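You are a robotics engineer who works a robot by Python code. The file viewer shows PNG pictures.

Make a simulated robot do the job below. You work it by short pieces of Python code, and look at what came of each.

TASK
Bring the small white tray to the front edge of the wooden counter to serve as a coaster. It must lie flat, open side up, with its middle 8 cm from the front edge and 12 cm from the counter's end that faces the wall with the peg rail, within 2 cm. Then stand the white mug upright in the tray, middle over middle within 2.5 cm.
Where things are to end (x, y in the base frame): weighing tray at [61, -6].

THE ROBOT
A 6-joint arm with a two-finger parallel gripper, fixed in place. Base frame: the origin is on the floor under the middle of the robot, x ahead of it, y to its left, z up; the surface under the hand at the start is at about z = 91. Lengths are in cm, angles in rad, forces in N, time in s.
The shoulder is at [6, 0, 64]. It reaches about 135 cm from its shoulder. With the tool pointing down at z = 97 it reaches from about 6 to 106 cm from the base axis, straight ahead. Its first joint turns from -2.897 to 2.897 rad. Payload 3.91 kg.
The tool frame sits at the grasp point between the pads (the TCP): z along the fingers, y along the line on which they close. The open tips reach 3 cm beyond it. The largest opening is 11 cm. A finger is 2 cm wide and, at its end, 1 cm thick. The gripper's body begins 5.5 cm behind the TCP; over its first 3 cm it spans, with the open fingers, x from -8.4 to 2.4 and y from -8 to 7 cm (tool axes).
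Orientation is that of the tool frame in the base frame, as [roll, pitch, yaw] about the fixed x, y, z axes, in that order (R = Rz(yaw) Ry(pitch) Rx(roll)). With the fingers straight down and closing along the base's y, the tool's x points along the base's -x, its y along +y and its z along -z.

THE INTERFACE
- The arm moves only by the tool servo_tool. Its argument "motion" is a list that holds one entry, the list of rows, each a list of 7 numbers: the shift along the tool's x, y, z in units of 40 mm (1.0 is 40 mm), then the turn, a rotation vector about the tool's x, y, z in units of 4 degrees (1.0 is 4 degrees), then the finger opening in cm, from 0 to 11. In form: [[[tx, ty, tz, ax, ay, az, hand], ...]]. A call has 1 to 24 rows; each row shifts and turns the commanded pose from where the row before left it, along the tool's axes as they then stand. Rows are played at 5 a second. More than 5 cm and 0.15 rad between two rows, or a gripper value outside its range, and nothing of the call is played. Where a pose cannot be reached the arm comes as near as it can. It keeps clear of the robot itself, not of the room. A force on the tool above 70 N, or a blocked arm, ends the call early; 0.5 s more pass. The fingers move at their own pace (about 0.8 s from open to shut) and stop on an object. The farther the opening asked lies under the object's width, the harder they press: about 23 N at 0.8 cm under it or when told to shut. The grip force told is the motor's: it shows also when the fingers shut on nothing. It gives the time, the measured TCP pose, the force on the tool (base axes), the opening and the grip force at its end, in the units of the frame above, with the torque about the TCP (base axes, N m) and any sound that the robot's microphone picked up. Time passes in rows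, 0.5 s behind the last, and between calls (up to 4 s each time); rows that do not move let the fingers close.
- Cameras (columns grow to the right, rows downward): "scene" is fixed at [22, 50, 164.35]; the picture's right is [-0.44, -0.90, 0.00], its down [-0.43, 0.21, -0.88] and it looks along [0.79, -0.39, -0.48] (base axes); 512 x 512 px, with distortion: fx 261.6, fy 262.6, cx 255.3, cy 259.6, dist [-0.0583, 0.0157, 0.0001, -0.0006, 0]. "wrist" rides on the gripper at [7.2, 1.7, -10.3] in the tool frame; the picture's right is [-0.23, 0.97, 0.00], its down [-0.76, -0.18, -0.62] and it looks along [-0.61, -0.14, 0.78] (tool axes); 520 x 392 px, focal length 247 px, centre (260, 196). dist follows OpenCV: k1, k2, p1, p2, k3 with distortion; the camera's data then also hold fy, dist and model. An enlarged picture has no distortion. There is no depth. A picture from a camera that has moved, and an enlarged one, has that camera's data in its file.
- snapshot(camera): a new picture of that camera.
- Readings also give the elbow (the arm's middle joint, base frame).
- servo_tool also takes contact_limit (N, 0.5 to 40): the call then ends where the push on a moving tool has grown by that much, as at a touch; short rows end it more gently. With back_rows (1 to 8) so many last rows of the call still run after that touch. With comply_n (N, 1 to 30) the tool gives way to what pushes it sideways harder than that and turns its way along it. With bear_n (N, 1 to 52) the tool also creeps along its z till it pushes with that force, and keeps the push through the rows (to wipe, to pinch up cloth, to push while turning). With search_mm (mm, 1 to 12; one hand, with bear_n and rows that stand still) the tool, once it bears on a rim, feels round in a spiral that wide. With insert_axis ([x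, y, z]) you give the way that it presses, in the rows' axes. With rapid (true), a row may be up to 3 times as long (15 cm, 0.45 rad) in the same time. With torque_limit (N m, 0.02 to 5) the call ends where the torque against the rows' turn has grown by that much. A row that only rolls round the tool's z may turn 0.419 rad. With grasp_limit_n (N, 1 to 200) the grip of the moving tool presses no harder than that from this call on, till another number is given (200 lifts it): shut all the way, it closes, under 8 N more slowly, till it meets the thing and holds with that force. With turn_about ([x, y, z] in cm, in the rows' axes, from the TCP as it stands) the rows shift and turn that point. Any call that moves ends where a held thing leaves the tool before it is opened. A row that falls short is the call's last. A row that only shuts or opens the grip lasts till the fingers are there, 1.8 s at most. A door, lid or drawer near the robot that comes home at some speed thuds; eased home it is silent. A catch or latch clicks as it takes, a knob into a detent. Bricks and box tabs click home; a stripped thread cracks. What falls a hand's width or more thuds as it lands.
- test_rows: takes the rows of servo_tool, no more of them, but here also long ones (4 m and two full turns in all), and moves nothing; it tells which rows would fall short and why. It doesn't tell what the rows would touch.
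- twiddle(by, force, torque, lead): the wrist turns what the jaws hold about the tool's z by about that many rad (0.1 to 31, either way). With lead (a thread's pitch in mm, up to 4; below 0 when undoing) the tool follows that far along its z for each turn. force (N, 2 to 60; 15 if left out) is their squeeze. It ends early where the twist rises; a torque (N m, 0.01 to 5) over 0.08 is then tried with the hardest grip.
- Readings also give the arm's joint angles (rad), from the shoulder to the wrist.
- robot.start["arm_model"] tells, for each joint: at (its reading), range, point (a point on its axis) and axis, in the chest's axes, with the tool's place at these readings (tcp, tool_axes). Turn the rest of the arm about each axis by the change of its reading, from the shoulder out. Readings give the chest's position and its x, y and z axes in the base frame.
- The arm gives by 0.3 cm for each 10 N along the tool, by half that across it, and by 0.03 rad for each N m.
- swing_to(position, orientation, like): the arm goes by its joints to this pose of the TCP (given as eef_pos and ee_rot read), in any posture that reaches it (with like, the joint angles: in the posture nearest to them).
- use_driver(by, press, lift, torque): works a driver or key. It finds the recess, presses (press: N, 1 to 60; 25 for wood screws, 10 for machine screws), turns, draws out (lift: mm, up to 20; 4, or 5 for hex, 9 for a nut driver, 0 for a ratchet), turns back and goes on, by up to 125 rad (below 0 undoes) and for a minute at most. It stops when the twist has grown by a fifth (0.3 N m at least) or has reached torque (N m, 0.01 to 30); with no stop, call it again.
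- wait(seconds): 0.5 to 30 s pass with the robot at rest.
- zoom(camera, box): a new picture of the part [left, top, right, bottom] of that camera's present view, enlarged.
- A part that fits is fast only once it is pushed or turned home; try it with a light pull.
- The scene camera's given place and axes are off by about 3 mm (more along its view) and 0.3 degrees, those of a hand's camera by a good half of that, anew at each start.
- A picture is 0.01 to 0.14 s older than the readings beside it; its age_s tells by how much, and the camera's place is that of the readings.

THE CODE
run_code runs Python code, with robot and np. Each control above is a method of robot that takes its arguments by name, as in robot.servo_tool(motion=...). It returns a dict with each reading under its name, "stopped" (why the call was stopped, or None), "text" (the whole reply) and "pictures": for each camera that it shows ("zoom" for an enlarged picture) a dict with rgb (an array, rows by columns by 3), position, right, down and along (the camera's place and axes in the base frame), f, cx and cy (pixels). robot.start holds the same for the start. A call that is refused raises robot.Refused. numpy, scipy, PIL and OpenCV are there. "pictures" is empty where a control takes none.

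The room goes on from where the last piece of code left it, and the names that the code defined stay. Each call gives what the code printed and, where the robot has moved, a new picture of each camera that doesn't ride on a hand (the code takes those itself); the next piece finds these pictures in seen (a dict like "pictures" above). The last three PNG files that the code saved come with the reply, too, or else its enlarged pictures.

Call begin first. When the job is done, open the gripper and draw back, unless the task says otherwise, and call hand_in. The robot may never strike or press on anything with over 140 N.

Request:
begin()

```text
The code runs in /workdir/runs/start0.
time: 0.0
eef_pos: [68.7, -14.61, 117.92]
ee_rot: [3.14, -0.001, 3.14]
wrist_force: [0.1, -0.5, 0.4]
ft_torque: [0.01, -0.01, 0.01]
finger_gap: 10.99
grasp_force: 0.0
joint angles: [0.229, 0.115, 0.0, 1.237, 0.0, 1.785, -0.229]
elbow: [16.88, -2.84, 122.05]
chest position: [6.33, -0.07, 63.85]
chest axes: [[1.0, -0.0002, -0.0034], [0.0002, 1.0, 0.0006], [0.0034, -0.0006, 1.0]]
at 0 s; pictures: scene
```

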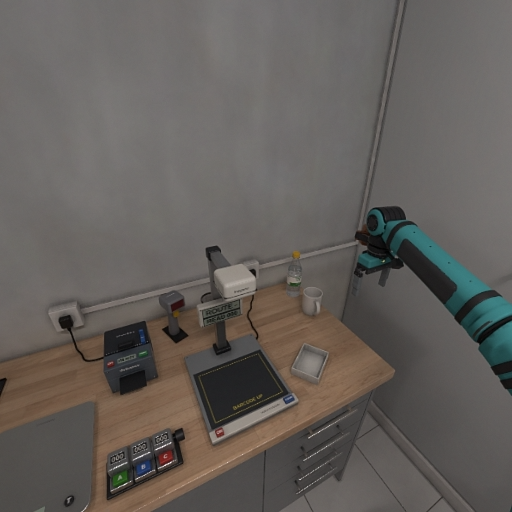

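```python
print(robot.start.keys())
print(robot.start['text'] if 'text' in robot.start else '')
print(robot.start['arm_model'])
from PIL import Image
def save(p,name,scale=1):
    im=Image.fromarray(p['rgb'])
    if scale!=1: im=im.resize((int(im.width*scale),int(im.height*scale)),Image.LANCZOS)
    im.save(name)
def info(p): return {k:v for k,v in p.items() if k!='rgb'}
z=robot.zoom(camera='scene',box=[260,250,420,410])
print(z['text']); print(info(z['pictures']['zoom']))
save(z['pictures']['zoom'],'z.png')
w=robot.snapshot(camera='wrist')
print(w['text']); print(info(w['pictures']['wrist']))
save(w['pictures']['wrist'],'w.png',2)
print(info(robot.start['pictures']['scene']))
```

```text
dict_keys(['stopped', 'text', 'time', 'eef_pos', 'ee_rot', 'wrist_force', 'ft_torque', 'finger_gap', 'grasp_force', 'joint angles', 'elbow', 'chest position', 'chest axes', 'pictures', 'arm_model'])
time: 0.0
eef_pos: [68.7, -14.61, 117.92]
ee_rot: [3.14, -0.001, 3.14]
wrist_force: [0.1, -0.5, 0.4]
ft_torque: [0.01, -0.01, 0.01]
finger_gap: 10.99
grasp_force: 0.0
joint angles: [0.229, 0.115, 0.0, 1.237, 0.0, 1.785, -0.229]
elbow: [16.88, -2.84, 122.05]
chest position: [6.33, -0.07, 63.85]
chest axes: [[1.0, -0.0002, -0.0034], [0.0002, 1.0, 0.0006], [0.0034, -0.0006, 1.0]]
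{'at': [0.22811, 0.11519, 0.0, 1.23761, -0.00035, 1.7853, -0.22811], 'range': [[-2.86234, 2.86234], [-1.46608, 2.05949], [0.0, 0.0], [0.03491, 2.56563], [-2.86234, 2.86234], [-2.00713, 2.00713], [-3.00197, 3.00197]], 'point': [[-0.17, 0.03, -14.93], [-0.22, 0.04, 0.07], [1.71, -0.41, 17.75], [10.69, -2.51, 58.47], [26.34, -6.14, 66.83], [61.7, -14.35, 75.0], [61.74, -14.36, 68.0]], 'axis': [[0.0034, -0.0006, -1.0], [0.2261, 0.9741, 0.0002], [0.0, 0.0, 0.0], [0.2261, 0.9741, 0.0002], [0.9503, -0.2206, 0.2198], [0.2262, 0.9741, -0.0001], [0.0069, -0.0017, -1.0]], 'slides': [False, False, False, False, False, False, False], 'tcp': [61.84, -14.38, 54.51], 'tool_axes': [[-1.0, 0.0, -0.0069], [0.0, 1.0, -0.0017], [0.0069, -0.0017, -1.0]]}
3.08 times; it has an f, cx and cy of its own
{'position': array([ 22.  ,  50.  , 164.35]), 'right': array([-0.4425, -0.8968,  0.    ]), 'down': array([-0.4277,  0.2111, -0.8789]), 'along': array([ 0.7882, -0.3889, -0.477 ]), 'f': 805.3, 'cx': -14.7, 'cy': 31.7, 'age_s': 0.075}
taken
{'position': array([ 61.37, -12.79, 128.11]), 'right': array([ 0.2272,  0.9739, -0.002 ]), 'down': array([ 0.7617, -0.1764,  0.6235]), 'along': array([ 0.6069, -0.1431, -0.7818]), 'f': 247.1, 'cx': 260.0, 'cy': 196.0, 'age_s': 0.091}
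{'position': array([ 22.  ,  50.  , 164.35]), 'right': array([-0.4425, -0.8968,  0.    ]), 'down': array([-0.4277,  0.2111, -0.8789]), 'along': array([ 0.7882, -0.3889, -0.477 ]), 'f': 261.6, 'cx': 255.3, 'cy': 259.6, 'fy': 262.6, 'dist': array([-0.0583,  0.0157,  0.0001, -0.0006,  0.    ]), 'model': 'radial', 'age_s': 0.075}
at 0 s; pictures: z.png, w.png
```

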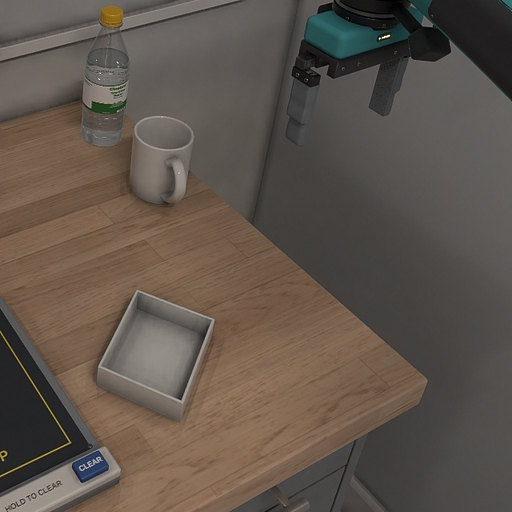

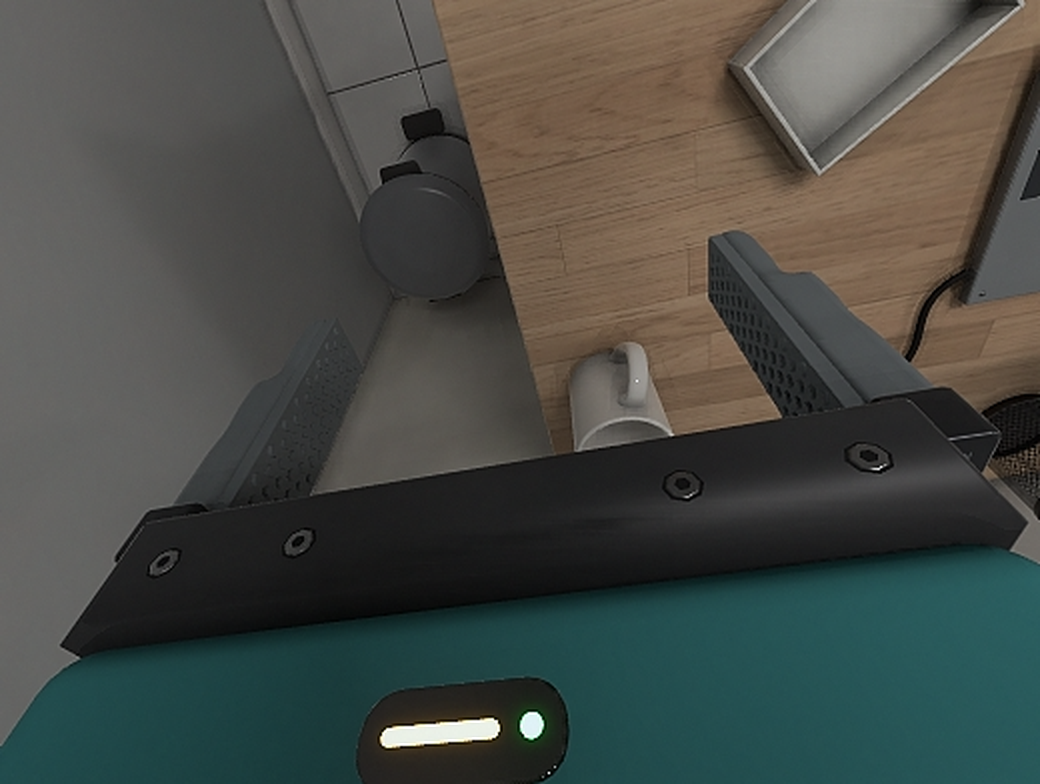

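```python
import cv2
from scipy.spatial.transform import Rotation as Rot
def ray(p,u,v):
    if 'dist' in p:
        K=np.array([[p['f'],0,p['cx']],[0,p.get('fy',p['f']),p['cy']],[0,0,1]])
        x,y=cv2.undistortPoints(np.array([[[u,v]]],float),K,np.array(p['dist'],float))[0,0]
    else:
        x,y=(u-p['cx'])/p['f'],(v-p['cy'])/p['f']
    d=x*p['right']+y*p['down']+p['along']
    return np.array(p['position'],float),d/np.linalg.norm(d)
def onz(p,u,v,z):
    o,d=ray(p,u,v); return o+d*(z-o[2])/d[2]
def proj(p,P):
    q=np.array(P,float)-p['position']
    x,y=q@p['right']/(q@p['along']),q@p['down']/(q@p['along'])
    if 'dist' in p:
        k1,k2,p1,p2,k3=p['dist']; r=x*x+y*y; s=1+k1*r+k2*r*r+k3*r**3
        x,y=x*s+2*p1*x*y+p2*(r+2*x*x),y*s+p1*(r+2*y*y)+2*p2*x*y
    return np.array([p['cx']+p['f']*x,p['cy']+p.get('fy',p['f'])*y])
def tri(*obs):
    A=np.zeros((3,3));b=np.zeros(3);rs=[]
    for p,u,v in obs:
        o,d=ray(p,u,v);M=np.eye(3)-np.outer(d,d);A+=M;b+=M@o;rs.append((M,o))
    P=np.linalg.solve(A,b)
    return P,[round(float(np.linalg.norm(M@(P-o))),2) for M,o in rs]
np.set_printoptions(precision=2,suppress=True)
Z0=z['pictures']['zoom'];W0=w['pictures']['wrist']
for n,uv in dict(corner=(427,380),front=(250,500),end=(250,222),mugbase=(160,203)).items(): print(n,onz(Z0,*uv,91))
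for uv in [(137,291),(214,320),(182,402),(98,366)]: print(onz(Z0,*uv,94))
print(tri((Z0,137,291),(W0,819/2,174/2)))
print(tri((Z0,214,320),(W0,729/2,64/2)))
print(tri((Z0,98,366),(W0,1024/2,4/2)))
print(onz(W0,433/2,0,91),onz(W0,553/2,450/2,91))
z1=robot.zoom(camera='scene',box=[280,330,340,390]);Z1=z1['pictures']['zoom'];save(Z1,'z1.png',2)
z2=robot.zoom(camera='scene',box=[280,265,340,325]);Z2=z2['pictures']['zoom'];save(Z2,'z2.png',2)
save(robot.start['pictures']['scene'],'s.png',2)
```

```text
corner [ 52.85 -17.56  91.  ]
front [51.25  8.36 91.  ]
end [ 80.03 -17.9   91.  ]
mugbase [88.42 -9.5  91.  ]
[74.5   4.66 94.  ]
[67.27 -0.48 94.  ]
[60.6   9.21 94.  ]
[67.85 14.34 94.  ]
(array([74.77,  4.36, 93.54]), [0.06, 0.06])
(array([67.52, -1.28, 92.99]), [0.38, 0.38])
(array([68.01, 14.1 , 93.56]), [0.12, 0.12])
[ 60.29 -17.87  91.  ] [ 98.62 -17.96  91.  ]
at 0 s; pictures: z1.png, z2.png, s.png
```

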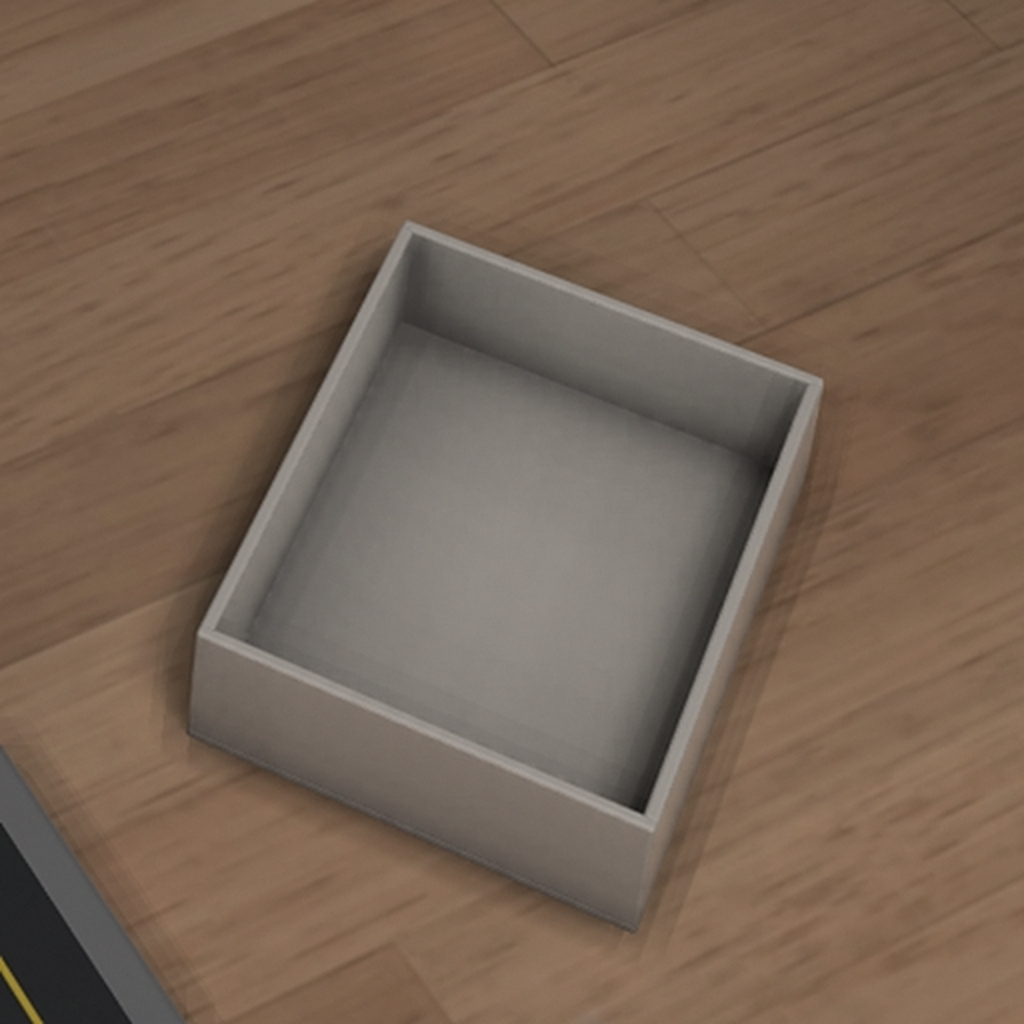

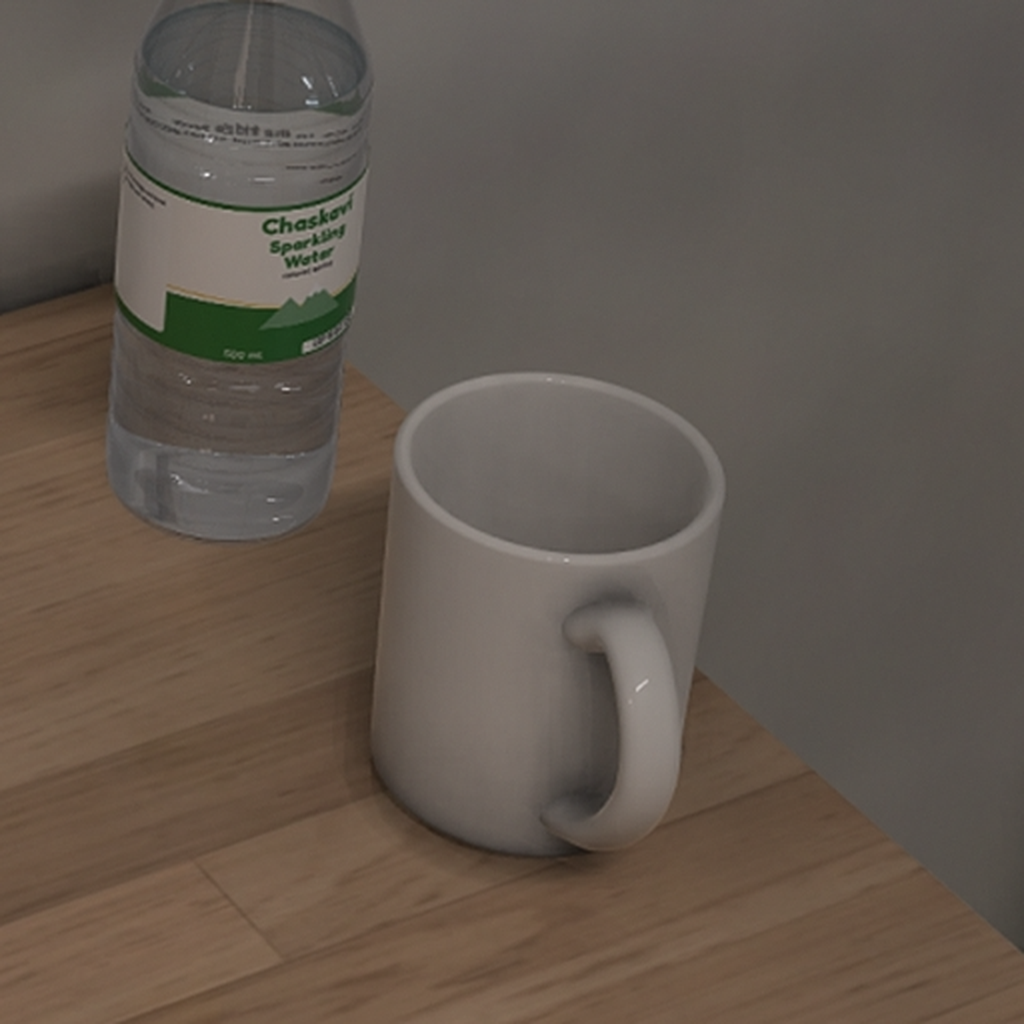

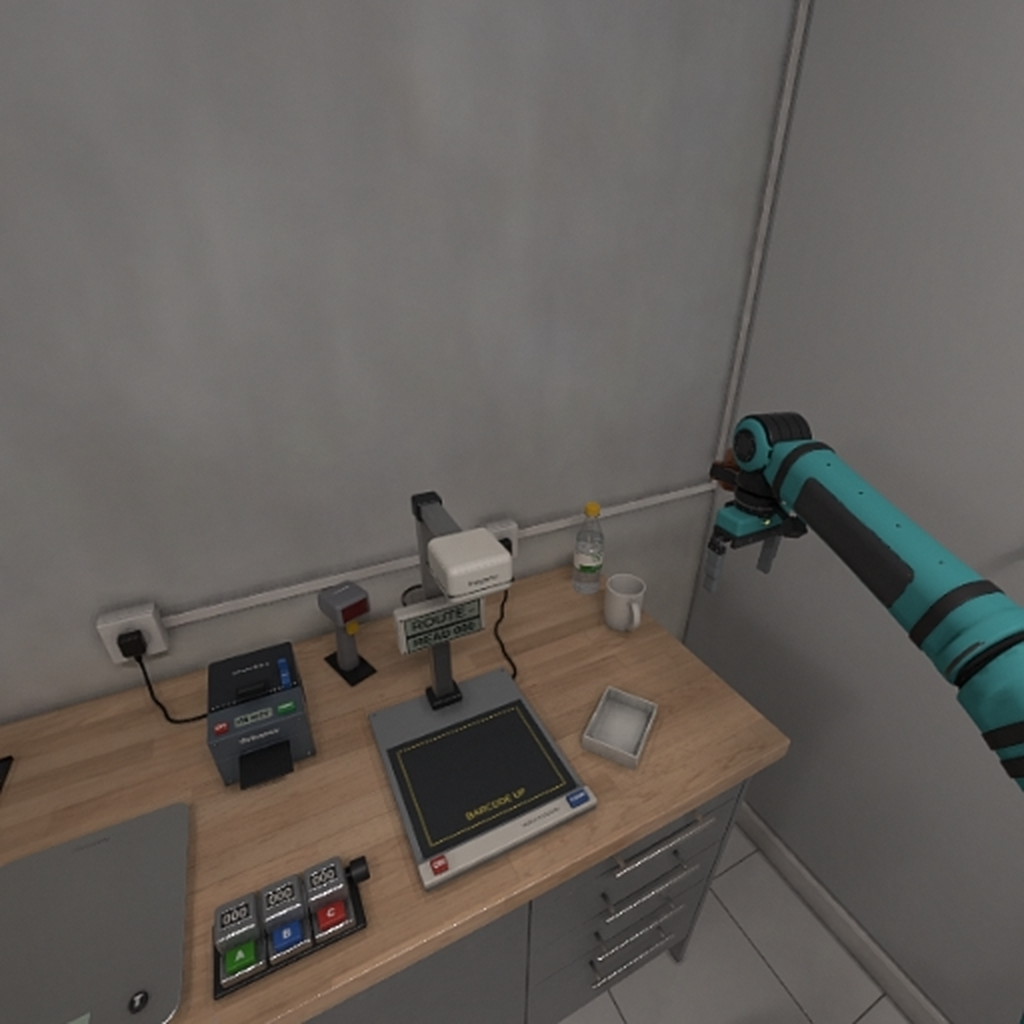

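```python
top=[(408,221),(823,381),(655,828),(199,631)]
for zz in (93.5,94,94.5):
    P=np.array([onz(Z1,u/2,v/2,zz) for u,v in top]);print(zz,P.mean(0),[round(np.linalg.norm(P[i]-P[(i+1)%4]),2) for i in range(4)],[round(np.degrees(np.arctan2(*(P[(i+1)%4]-P[i])[1::-1])),1) for i in range(4)])
    print(P)
print(onz(Z1,188/2,733/2,91),onz(Z1,637/2,932/2,91))
# mug
rim=[(394,452),(420,400),(480,376),(545,372),(620,386),(690,424),(726,487),(700,535),(640,559),(570,565),(490,549),(425,510)]
def fitc(P):
    A=np.c_[2*P[:,:2],np.ones(len(P))];s=np.linalg.lstsq(A,(P[:,:2]**2).sum(1),rcond=None)[0]
    r=np.sqrt(s[2]+s[0]**2+s[1]**2);return s[:2],r,np.std(np.linalg.norm(P[:,:2]-s[:2],axis=1))
for zz in (99,100,100.5,101):
    print(zz,fitc(np.array([onz(Z2,u/2,v/2,zz) for u,v in rim])))
bot=[(372,760),(390,800),(430,830),(480,850),(530,856),(570,852)]
print(fitc(np.array([onz(Z2,u/2,v/2,91.2) for u,v in bot])))
S0=robot.start['pictures']['scene']
print('post',onz(S0,222,348,92.5),'bottle',onz(S0,293,293,91), 'scale corners',onz(S0,298,400,93),onz(S0,254,336,93))
for zz in (120,125,130):print(onz(S0,256,282,zz),onz(S0,240,264,zz),onz(S0,213,248,zz))
```

```text
93.5 [67.87  6.56 93.5 ] [np.float64(9.01), np.float64(11.98), np.float64(9.06), np.float64(12.03)] [np.float64(-145.3), np.float64(125.0), np.float64(35.0), np.float64(-55.2)]
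[[75.01  4.21 93.5 ]
 [67.6  -0.93 93.5 ]
 [60.72  8.88 93.5 ]
 [68.14 14.08 93.5 ]]
94 [67.54  6.87 94.  ] [np.float64(8.95), np.float64(11.89), np.float64(8.99), np.float64(11.94)] [np.float64(-145.3), np.float64(125.0), np.float64(35.0), np.float64(-55.2)]
[[74.63  4.53 94.  ]
 [67.28 -0.57 94.  ]
 [60.45  9.17 94.  ]
 [67.81 14.33 94.  ]]
94.5 [67.22  7.17 94.5 ] [np.float64(8.88), np.float64(11.81), np.float64(8.93), np.float64(11.86)] [np.float64(-145.3), np.float64(125.0), np.float64(35.0), np.float64(-55.2)]
[[74.26  4.85 94.5 ]
 [66.96 -0.21 94.5 ]
 [60.18  9.46 94.5 ]
 [67.49 14.59 94.5 ]]
[67.86 14.33 91.  ] [60.46  9.14 91.  ]
99 (array([ 92.82, -12.4 ]), np.float64(4.152411767711772), np.float64(0.03341997521315233))
100 (array([ 91.74, -11.45]), np.float64(4.088870654204354), np.float64(0.032908575439414924))
100.5 (array([ 91.2 , -10.97]), np.float64(4.057100097451382), np.float64(0.0326528755525454))
101 (array([ 90.66, -10.49]), np.float64(4.025329540697517), np.float64(0.03239717566567002))
(array([ 91.17, -10.51]), np.float64(3.411910957823524), np.float64(0.012492741247214566))
post [86.89 31.23 92.5 ] bottle [105.4  -11.21  91.  ] scale corners [58.   18.39 93.  ] [86.68 18.62 93.  ]
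[ 82.3   20.01 120.  ] [ 94.78  19.97 120.  ] [110.96  24.39 120.  ]
[ 75.5   23.39 125.  ] [ 86.57  23.36 125.  ] [100.93  27.27 125.  ]
[ 68.7   26.77 130.  ] [ 78.37  26.74 130.  ] [ 90.9   30.16 130.  ]
at 0 s; pictures: none, as the robot has not moved
```

```python
last=robot.start
def pose(r=None):
    r=r or last
    return np.array(r['eef_pos'],float),Rot.from_euler('xyz',r['ee_rot'])
def Rdown(deg):
    return Rot.from_euler('z',deg,degrees=True)*Rot.from_matrix(np.diag([-1.,1,-1]))
def mkrows(p0,R0,p1,R1,g,step=2.0,astep=0.08,ease=True,hold=1):
    p1=np.array(p1,float)
    rv=(R0.inv()*R1).as_rotvec()
    n=int(max(1,np.ceil(np.linalg.norm(p1-p0)/step),np.ceil(np.linalg.norm(rv)/astep)))
    wts=np.ones(n)
    if ease and n>=3: wts=np.r_[0.35,0.7,np.ones(n-2),0.65,0.3]
    s=np.r_[0,np.cumsum(wts)/wts.sum()]
    rows=[]
    for a,b in zip(s[:-1],s[1:]):
        Ra=R0*Rot.from_rotvec(rv*a)
        rows.append(list(Ra.inv().apply((p1-p0)*(b-a))/4)+list(rv*(b-a)/np.radians(4))+[g])
    rows+= [[0,0,0,0,0,0,g]]*hold
    return [[float(x) for x in r] for r in rows]
def show(r):
    R=Rot.from_euler('xyz',r['ee_rot']); e=(R*Rdown(0).inv()).as_euler('xyz',degrees=True)
    print('t',r['time'],'pos',r['eef_pos'],'tilt/yaw',e,'F',r['wrist_force'],'T',r['ft_torque'],'gap',r['finger_gap'],'grip',r['grasp_force'],'stopped',r['stopped'])
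    ex=[l for l in r['text'].split('\n') if not l.startswith(('time','eef_pos','ee_rot','wrist_force','ft_torque','finger_gap','grasp_force','joint angles','elbow','chest'))]
    if ex: print('   ',ex)
def move(p1,R1,g,step=2.0,astep=0.08,ease=True,hold=1,**kw):
    global last
    p0,R0=pose()
    rows=mkrows(p0,R0,p1,R1,g,step,astep,ease,hold)
    for i in range(0,len(rows),24):
        last=robot.servo_tool(motion=[rows[i:i+24]],**kw)
        if last['stopped']: break
    show(last);return last
def grip(g,n=5,**kw):
    global last
    last=robot.servo_tool(motion=[[[0,0,0,0,0,0,g]]*n],**kw);show(last);return last
def snap(c='wrist',name=None,scale=2):
    p=robot.snapshot(camera=c)['pictures'][c]
    if name: save(p,name,scale)
    return p
def zoom(c,box,name=None,scale=2):
    p=robot.zoom(camera=c,box=[int(b) for b in box])['pictures']['zoom']
    if name: save(p,name,scale)
    return p
p0,R0=pose()
print(robot.test_rows(motion=[mkrows(p0,R0,[63,3,112],Rdown(0),11)])['text'])
move([60,4,112],Rdown(0),11)
W1=snap('wrist','w1.png')
```

```text
every row is in reach
t 3.9 pos [59.84, 4.09, 112.05] tilt/yaw [ 0.09  0.06 -0.09] F [0.3, -0.6, 0.1] T [0.03, 0.01, 0.0] gap 10.99 grip 0.0 stopped None
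    ["joints allow a turn about the tool's z of: [2.793, -2.967]"]
at 4 s; pictures: scene, w1.png
```

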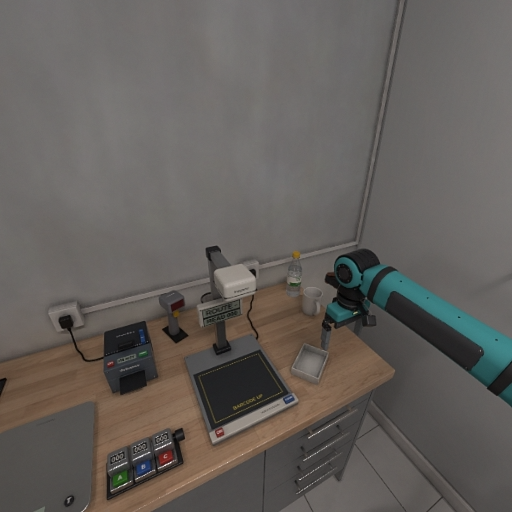

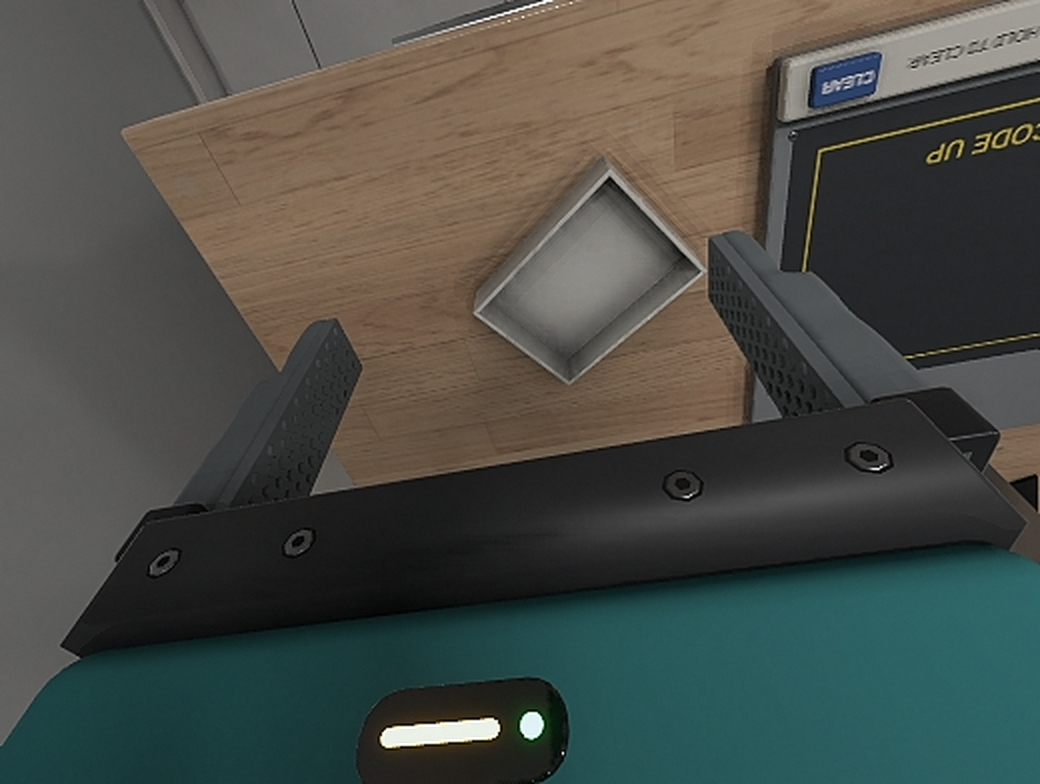

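```python
topw=[(569,385),(474,313),(608,166),(706,271)]
for (a,b),(c,d) in zip(top,topw): print(tri((Z1,a/2,b/2),(W1,c/2,d/2)),onz(W1,c/2,d/2,94))
print('corner',tri((Z0,427,380),(W1,121/2,131/2)),onz(W1,121/2,131/2,91),onz(W1,580/2,0,91),onz(W1,355/2,485/2,91))
Wz1=zoom('wrist',[220,65,370,215],'wz1.png')
move([67.6,6.7,104],Rdown(-55),11)
W2=snap('wrist','w2.png')
```

```text
(array([74.79,  4.43, 93.9 ]), [0.07, 0.07]) [74.8   4.43 94.  ]
(array([67.47, -0.64, 93.91]), [0.12, 0.12]) [67.56 -0.6  94.  ]
(array([60.67,  8.96, 93.63]), [0.02, 0.02]) [60.59  8.93 94.  ]
(array([68.09, 14.16, 93.67]), [0.05, 0.05]) [67.97 14.08 94.  ]
corner (array([ 53.29, -18.44,  89.96]), [0.06, 0.06]) [ 53.29 -17.59  91.  ] [53.39  8.8  91.  ] [ 84.43 -17.56  91.  ]
t 7.1 pos [67.66, 6.76, 104.09] tilt/yaw [  0.03  -0.06 -54.75] F [0.0, -0.3, 0.6] T [-0.01, 0.0, 0.0] gap 10.99 grip 0.0 stopped None
    ["joints allow a turn about the tool's z of: [1.92, -4.014]"]
at 7 s; pictures: scene, wz1.png, w2.png
```

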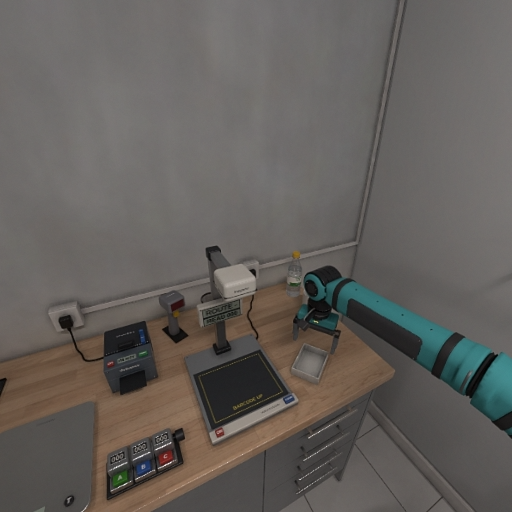

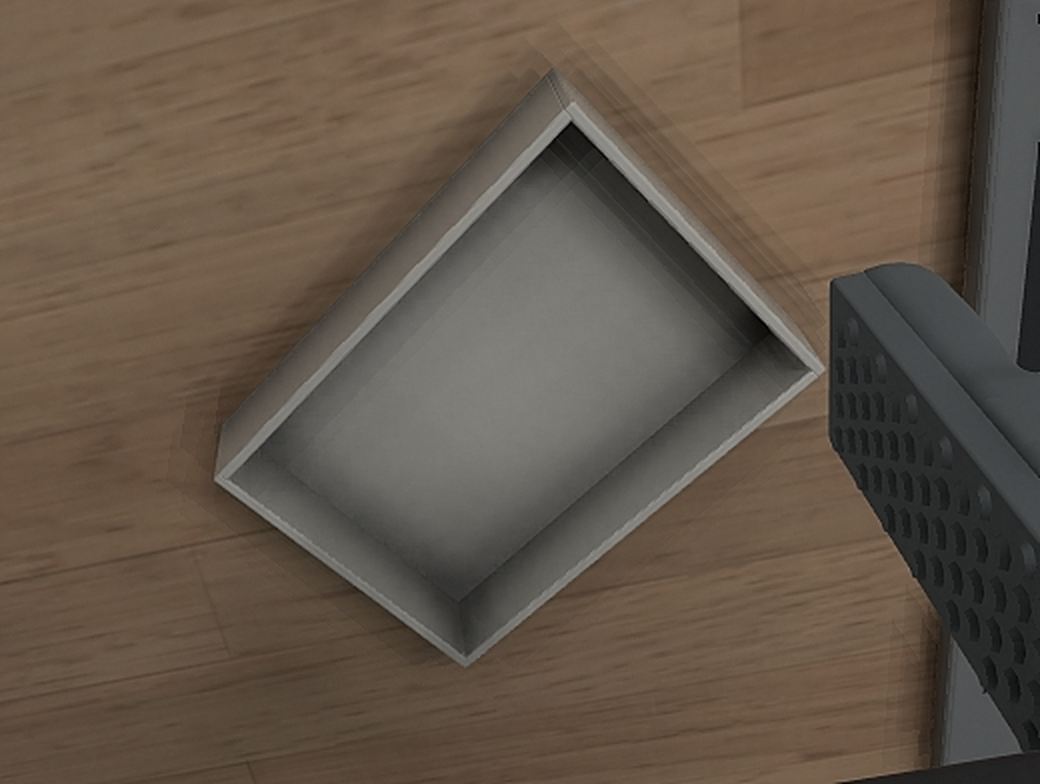

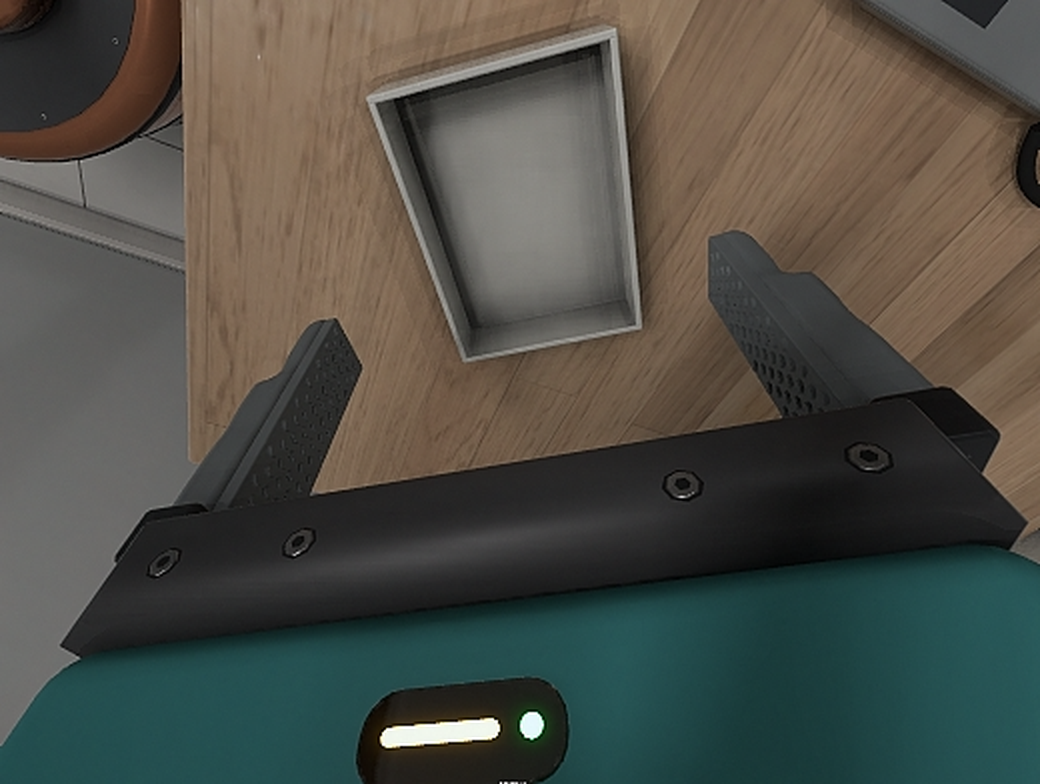

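```python
topz=[(467,667),(214,480),(570,102),(825,371)]
topw2=[(642,329),(465,362),(367,97),(616,27)]
Ps=[]
for (a,b),(c,d),(e,f) in zip(top,topz,topw2):
    P,res=tri((Z1,a/2,b/2),(Wz1,c/2,d/2),(W2,e/2,f/2));Ps.append(P)
    print(P,res,tri((Wz1,c/2,d/2),(W2,e/2,f/2)),onz(W2,e/2,f/2,93.8))
Ps=np.array(Ps);print(Ps.mean(0),[np.linalg.norm(Ps[i]-Ps[(i+1)%4]) for i in range(4)])
print('bottom corner',tri((Z1,637/2,932/2),(Wz1,553/2,68/2)))
print('counter corner',tri((Z0,427,380),(W1,121/2,131/2),(W2,189/2,460/2)),tri((W1,121/2,131/2),(W2,189/2,460/2)))
# finger tips as seen
p,R=pose()
for t in [(1,5.5,3),(-1,5.5,3),(1,-5.5,3),(-1,-5.5,3)]:
    print(t,proj(W2,p+R.apply(t))*2)
```

```text
[74.83  4.43 93.96] [0.14, 0.06, 0.13] (array([74.79,  4.46, 94.15]), [0.07, 0.07]) [75.03  4.25 93.8 ]
[67.67 -0.83 93.67] [0.15, 0.12, 0.08] (array([67.67, -0.73, 93.9 ]), [0.02, 0.02]) [67.7  -0.82 93.8 ]
[60.76  8.96 93.63] [0.1, 0.11, 0.03] (array([60.8 ,  8.98, 93.85]), [0.01, 0.01]) [60.79  8.96 93.8 ]
[68.12 14.16 93.7 ] [0.09, 0.09, 0.03] (array([68.09, 14.13, 93.94]), [0.01, 0.01]) [68.11 14.13 93.8 ]
[67.85  6.68 93.74] [np.float64(8.890400145268286), np.float64(11.977663877709139), np.float64(9.012435600550669), np.float64(11.829098631049874)]
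bottom corner (array([60.77,  8.99, 90.68]), [0.13, 0.13])
counter corner (array([ 53.15, -17.97,  90.58]), [0.12, 0.16, 0.09]) (array([ 53.28, -17.58,  90.98]), [0.02, 0.02])
(1, 5.5, 3) [707.41 239.55]
(-1, 5.5, 3) [707.18 302.67]
(1, -5.5, 3) [339.52 318.98]
(-1, -5.5, 3) [366.61 370.25]
at 7 s; pictures: none, as the robot has not moved
```

```python
move([67.83,6.7,99],Rdown(-55),11,step=1.5)
move([67.83,6.7,94.7],Rdown(-55),11,step=0.8,contact_limit=5)
W3=snap('wrist','w3.png')
Z3=zoom('scene',[270,310,360,400],'z3.png')
```

```text
t 8.7 pos [67.69, 6.48, 98.94] tilt/yaw [  0.03  -0.06 -54.64] F [0.0, -0.4, 0.3] T [0.01, 0.03, 0.05] gap 10.99 grip 0.1 stopped None
    ["joints allow a turn about the tool's z of: [1.92, -4.014]"]
t 11.2 pos [67.9, 6.86, 94.6] tilt/yaw [  0.09  -0.06 -55.15] F [-0.2, -0.7, 0.8] T [-0.02, 0.01, -0.01] gap 10.99 grip 0.1 stopped None
    ["joints allow a turn about the tool's z of: [1.92, -4.014]"]
at 11 s; pictures: scene, w3.png, z3.png
```

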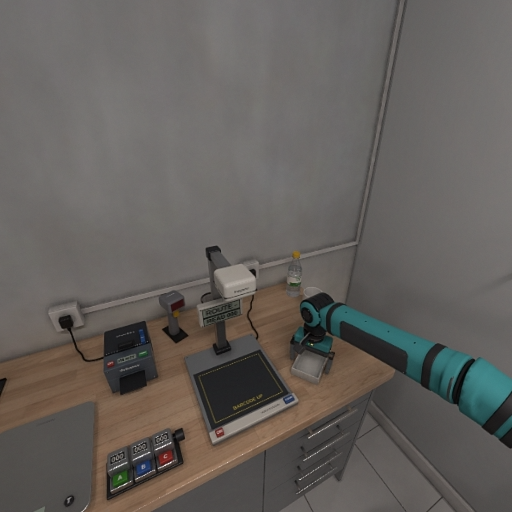

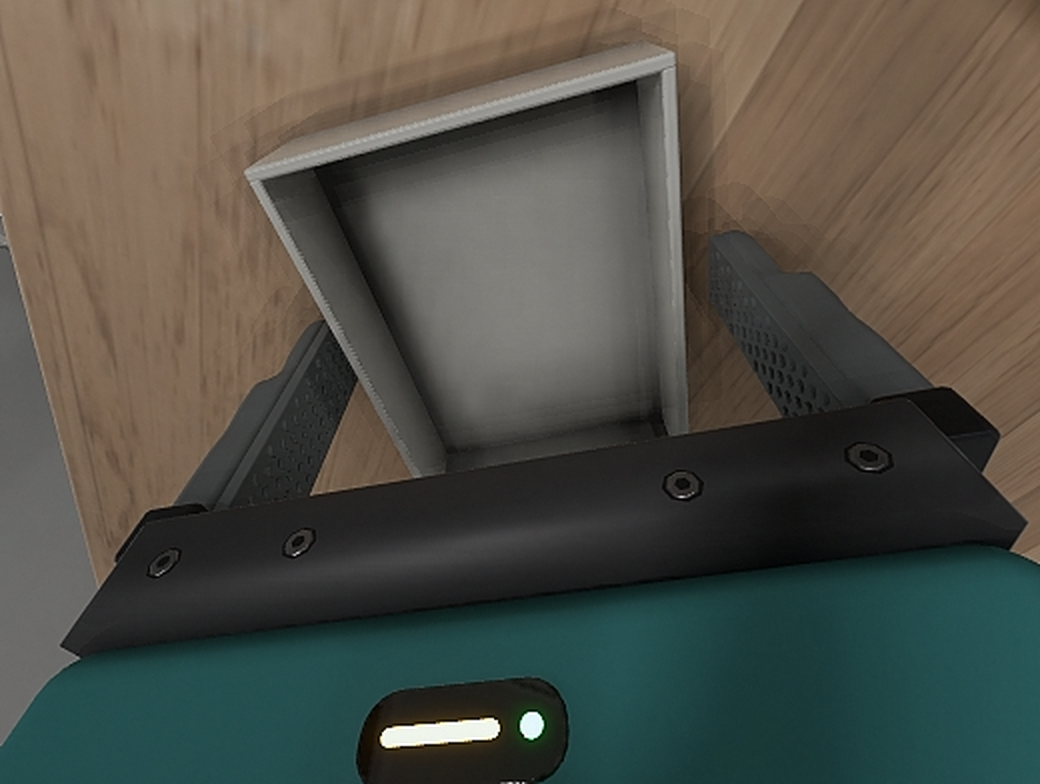

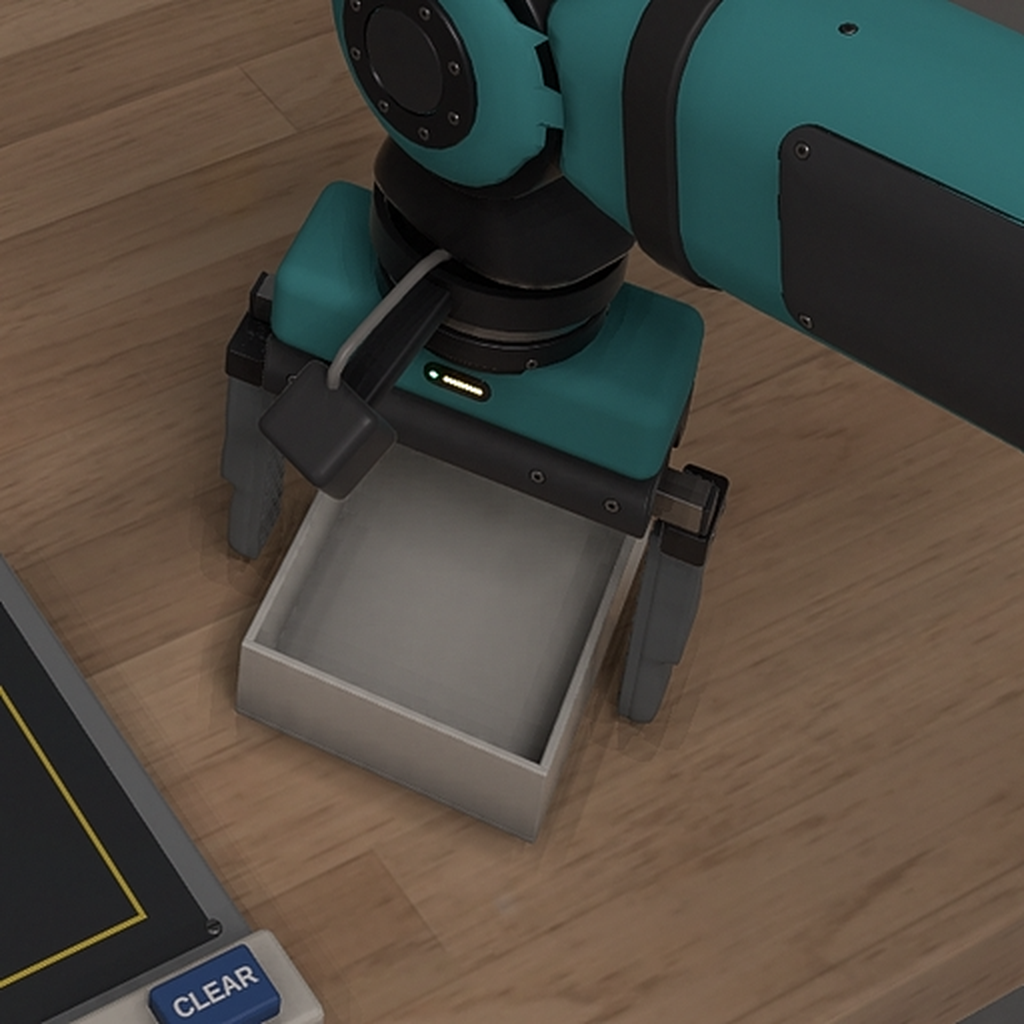

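```python
grip(0,n=8,grasp_limit_n=10)
pg,Rg=pose()
W4=snap('wrist','w4.png')
if 8.3<last['finger_gap']<9.4:
    move(pg+[0,0,4],Rg,0,step=1.0,hold=3)
    W5=snap('wrist','w5.png')
```

```text
t 14.2 pos [67.98, 6.8, 94.68] tilt/yaw [ -0.03  -0.11 -55.27] F [0.0, -1.0, 0.8] T [0.03, -0.05, 0.01] gap 8.95 grip 9.2 stopped None
    ['mean force: [-0.11, -0.03, 0.41]', "joints allow a turn about the tool's z of: [1.92, -4.014]"]
t 16.1 pos [68.0, 6.88, 98.7] tilt/yaw [ -0.03  -0.11 -55.15] F [0.2, -0.8, -0.3] T [0.01, 0.0, 0.02] gap 8.95 grip 9.3 stopped None
    ['mean force: [0.0, -0.13, -0.33]', "joints allow a turn about the tool's z of: [1.92, -4.014]"]
at 16 s; pictures: scene, w4.png, w5.png
```

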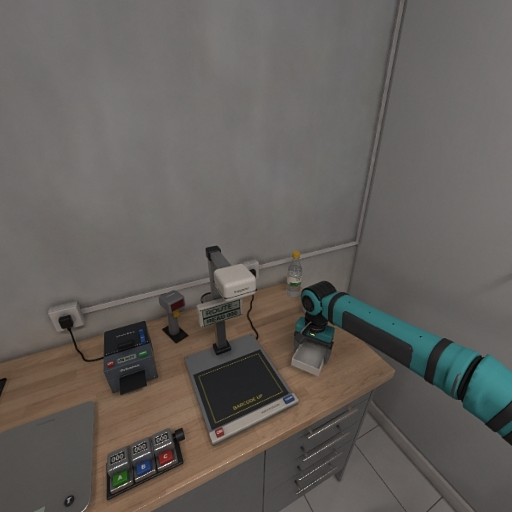

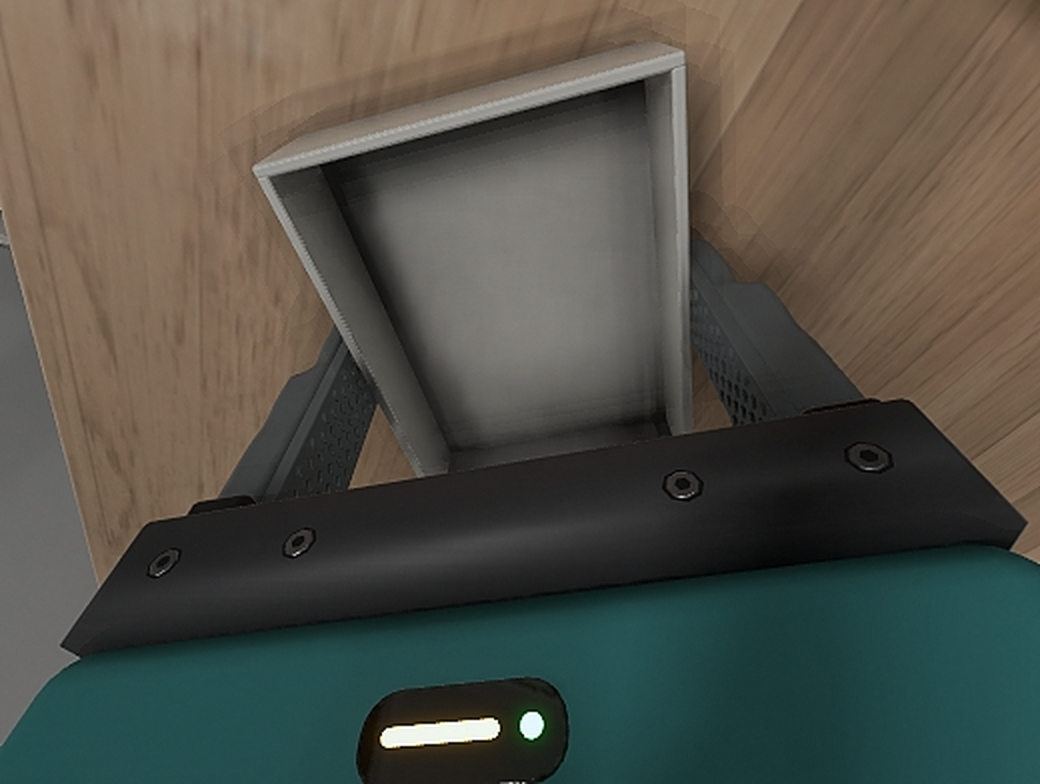

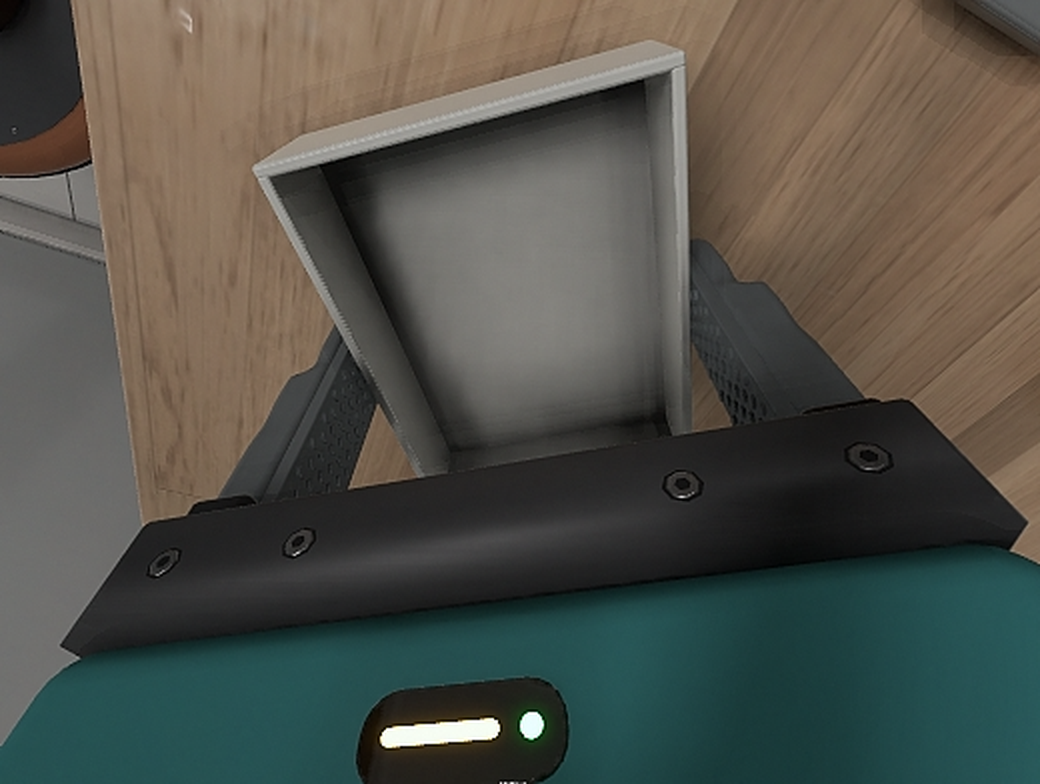

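```python
move([61.1,-5.9,98.7],Rdown(0),0,step=1.5,astep=0.07,hold=2)
move([61.1,-5.9,95.5],Rdown(0),0,step=0.8,hold=3,contact_limit=4)
W6=snap('wrist','w6.png')
```

```text
t 20.2 pos [60.95, -5.82, 98.85] tilt/yaw [-0.03  0.06 -0.38] F [0.0, 0.0, -0.4] T [-0.01, -0.01, 0.0] gap 8.95 grip 9.0 stopped None
    ['mean force: [-0.11, 0.1, -0.53]', "joints allow a turn about the tool's z of: [2.967, -2.793]"]
t 22.5 pos [60.99, -5.97, 95.34] tilt/yaw [0.03 0.29 0.21] F [0.5, 0.4, -0.2] T [-0.03, -0.01, 0.0] gap 8.95 grip 9.0 stopped None
    ['mean force: [0.25, 0.04, -0.83]', "joints allow a turn about the tool's z of: [2.967, -2.793]"]
at 23 s; pictures: scene, w6.png
```

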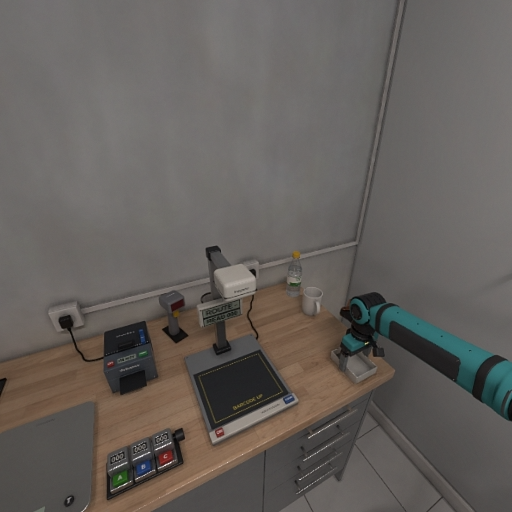

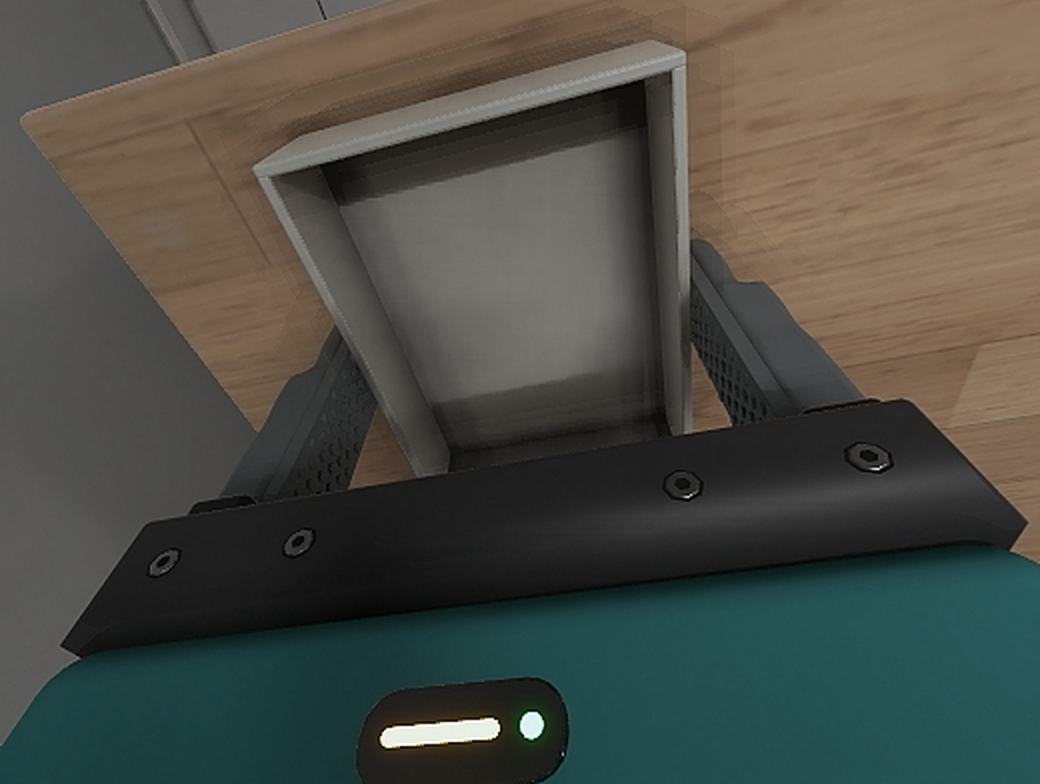

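```python
p,R=pose()
move([p[0],p[1],94.45],R,0,step=0.15,ease=False,hold=3,contact_limit=2.5)
```

```text
t 24.3 pos [61.09, -6.07, 94.72] tilt/yaw [-0.03  0.06  0.15] F [-0.6, 0.0, 0.8] T [-0.05, -0.09, -0.03] gap 8.95 grip 8.8 stopped stopped in row 7: the force on the tool changed by as much as was asked; the commanded pose now lies on the row's line, as far along as the tool got
    ["joints allow a turn about the tool's z of: [2.967, -2.793]", "stopped in row 7: the force on the tool changed by as much as was asked; the commanded pose now lies on the row's line, as far along as the tool got"]
at 24 s; pictures: scene
```

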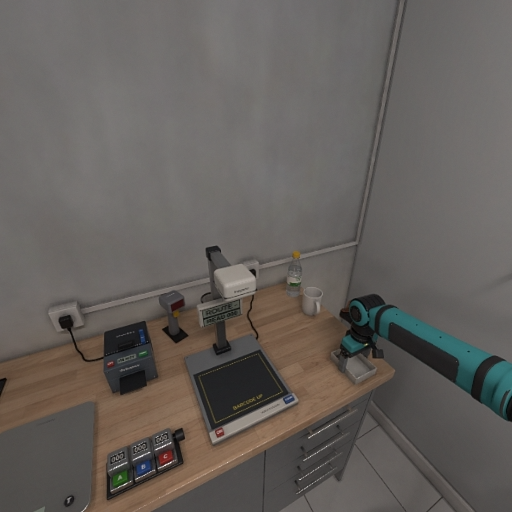

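```python
grip(11,n=5)
p,R=pose()
move([p[0],p[1],104],R,11,step=1.5,hold=2)
W7=snap('wrist','w7.png')
move([62,-6,112],Rdown(0),11,step=2,hold=2)
W8=snap('wrist','w8.png')
Z4=zoom('scene',[320,325,400,405],'z4.png')
```

```text
t 25.7 pos [61.1, -6.04, 94.71] tilt/yaw [-0.03  0.17  0.15] F [-0.1, -0.3, 0.5] T [-0.02, 0.05, 0.0] gap 10.93 grip 0.0 stopped None
    ['mean force: [-0.09, -0.2, 0.13]', "joints allow a turn about the tool's z of: [2.967, -2.793]"]
t 28.1 pos [61.16, -6.06, 104.0] tilt/yaw [-0.03  0.17  0.15] F [0.8, -0.3, -0.2] T [0.01, 0.01, 0.01] gap 10.93 grip 0.0 stopped None
    ['mean force: [0.16, -0.33, -0.1]', "joints allow a turn about the tool's z of: [2.967, -2.793]"]
t 29.9 pos [62.02, -6.08, 111.84] tilt/yaw [-0.03  0.17  0.15] F [-0.5, -0.5, 0.5] T [-0.02, -0.01, -0.01] gap 10.93 grip 0.0 stopped None
    ['mean force: [-0.18, 0.22, -0.02]', "joints allow a turn about the tool's z of: [2.967, -2.793]"]
at 30 s; pictures: scene, w7.png, w8.png, z4.png
```

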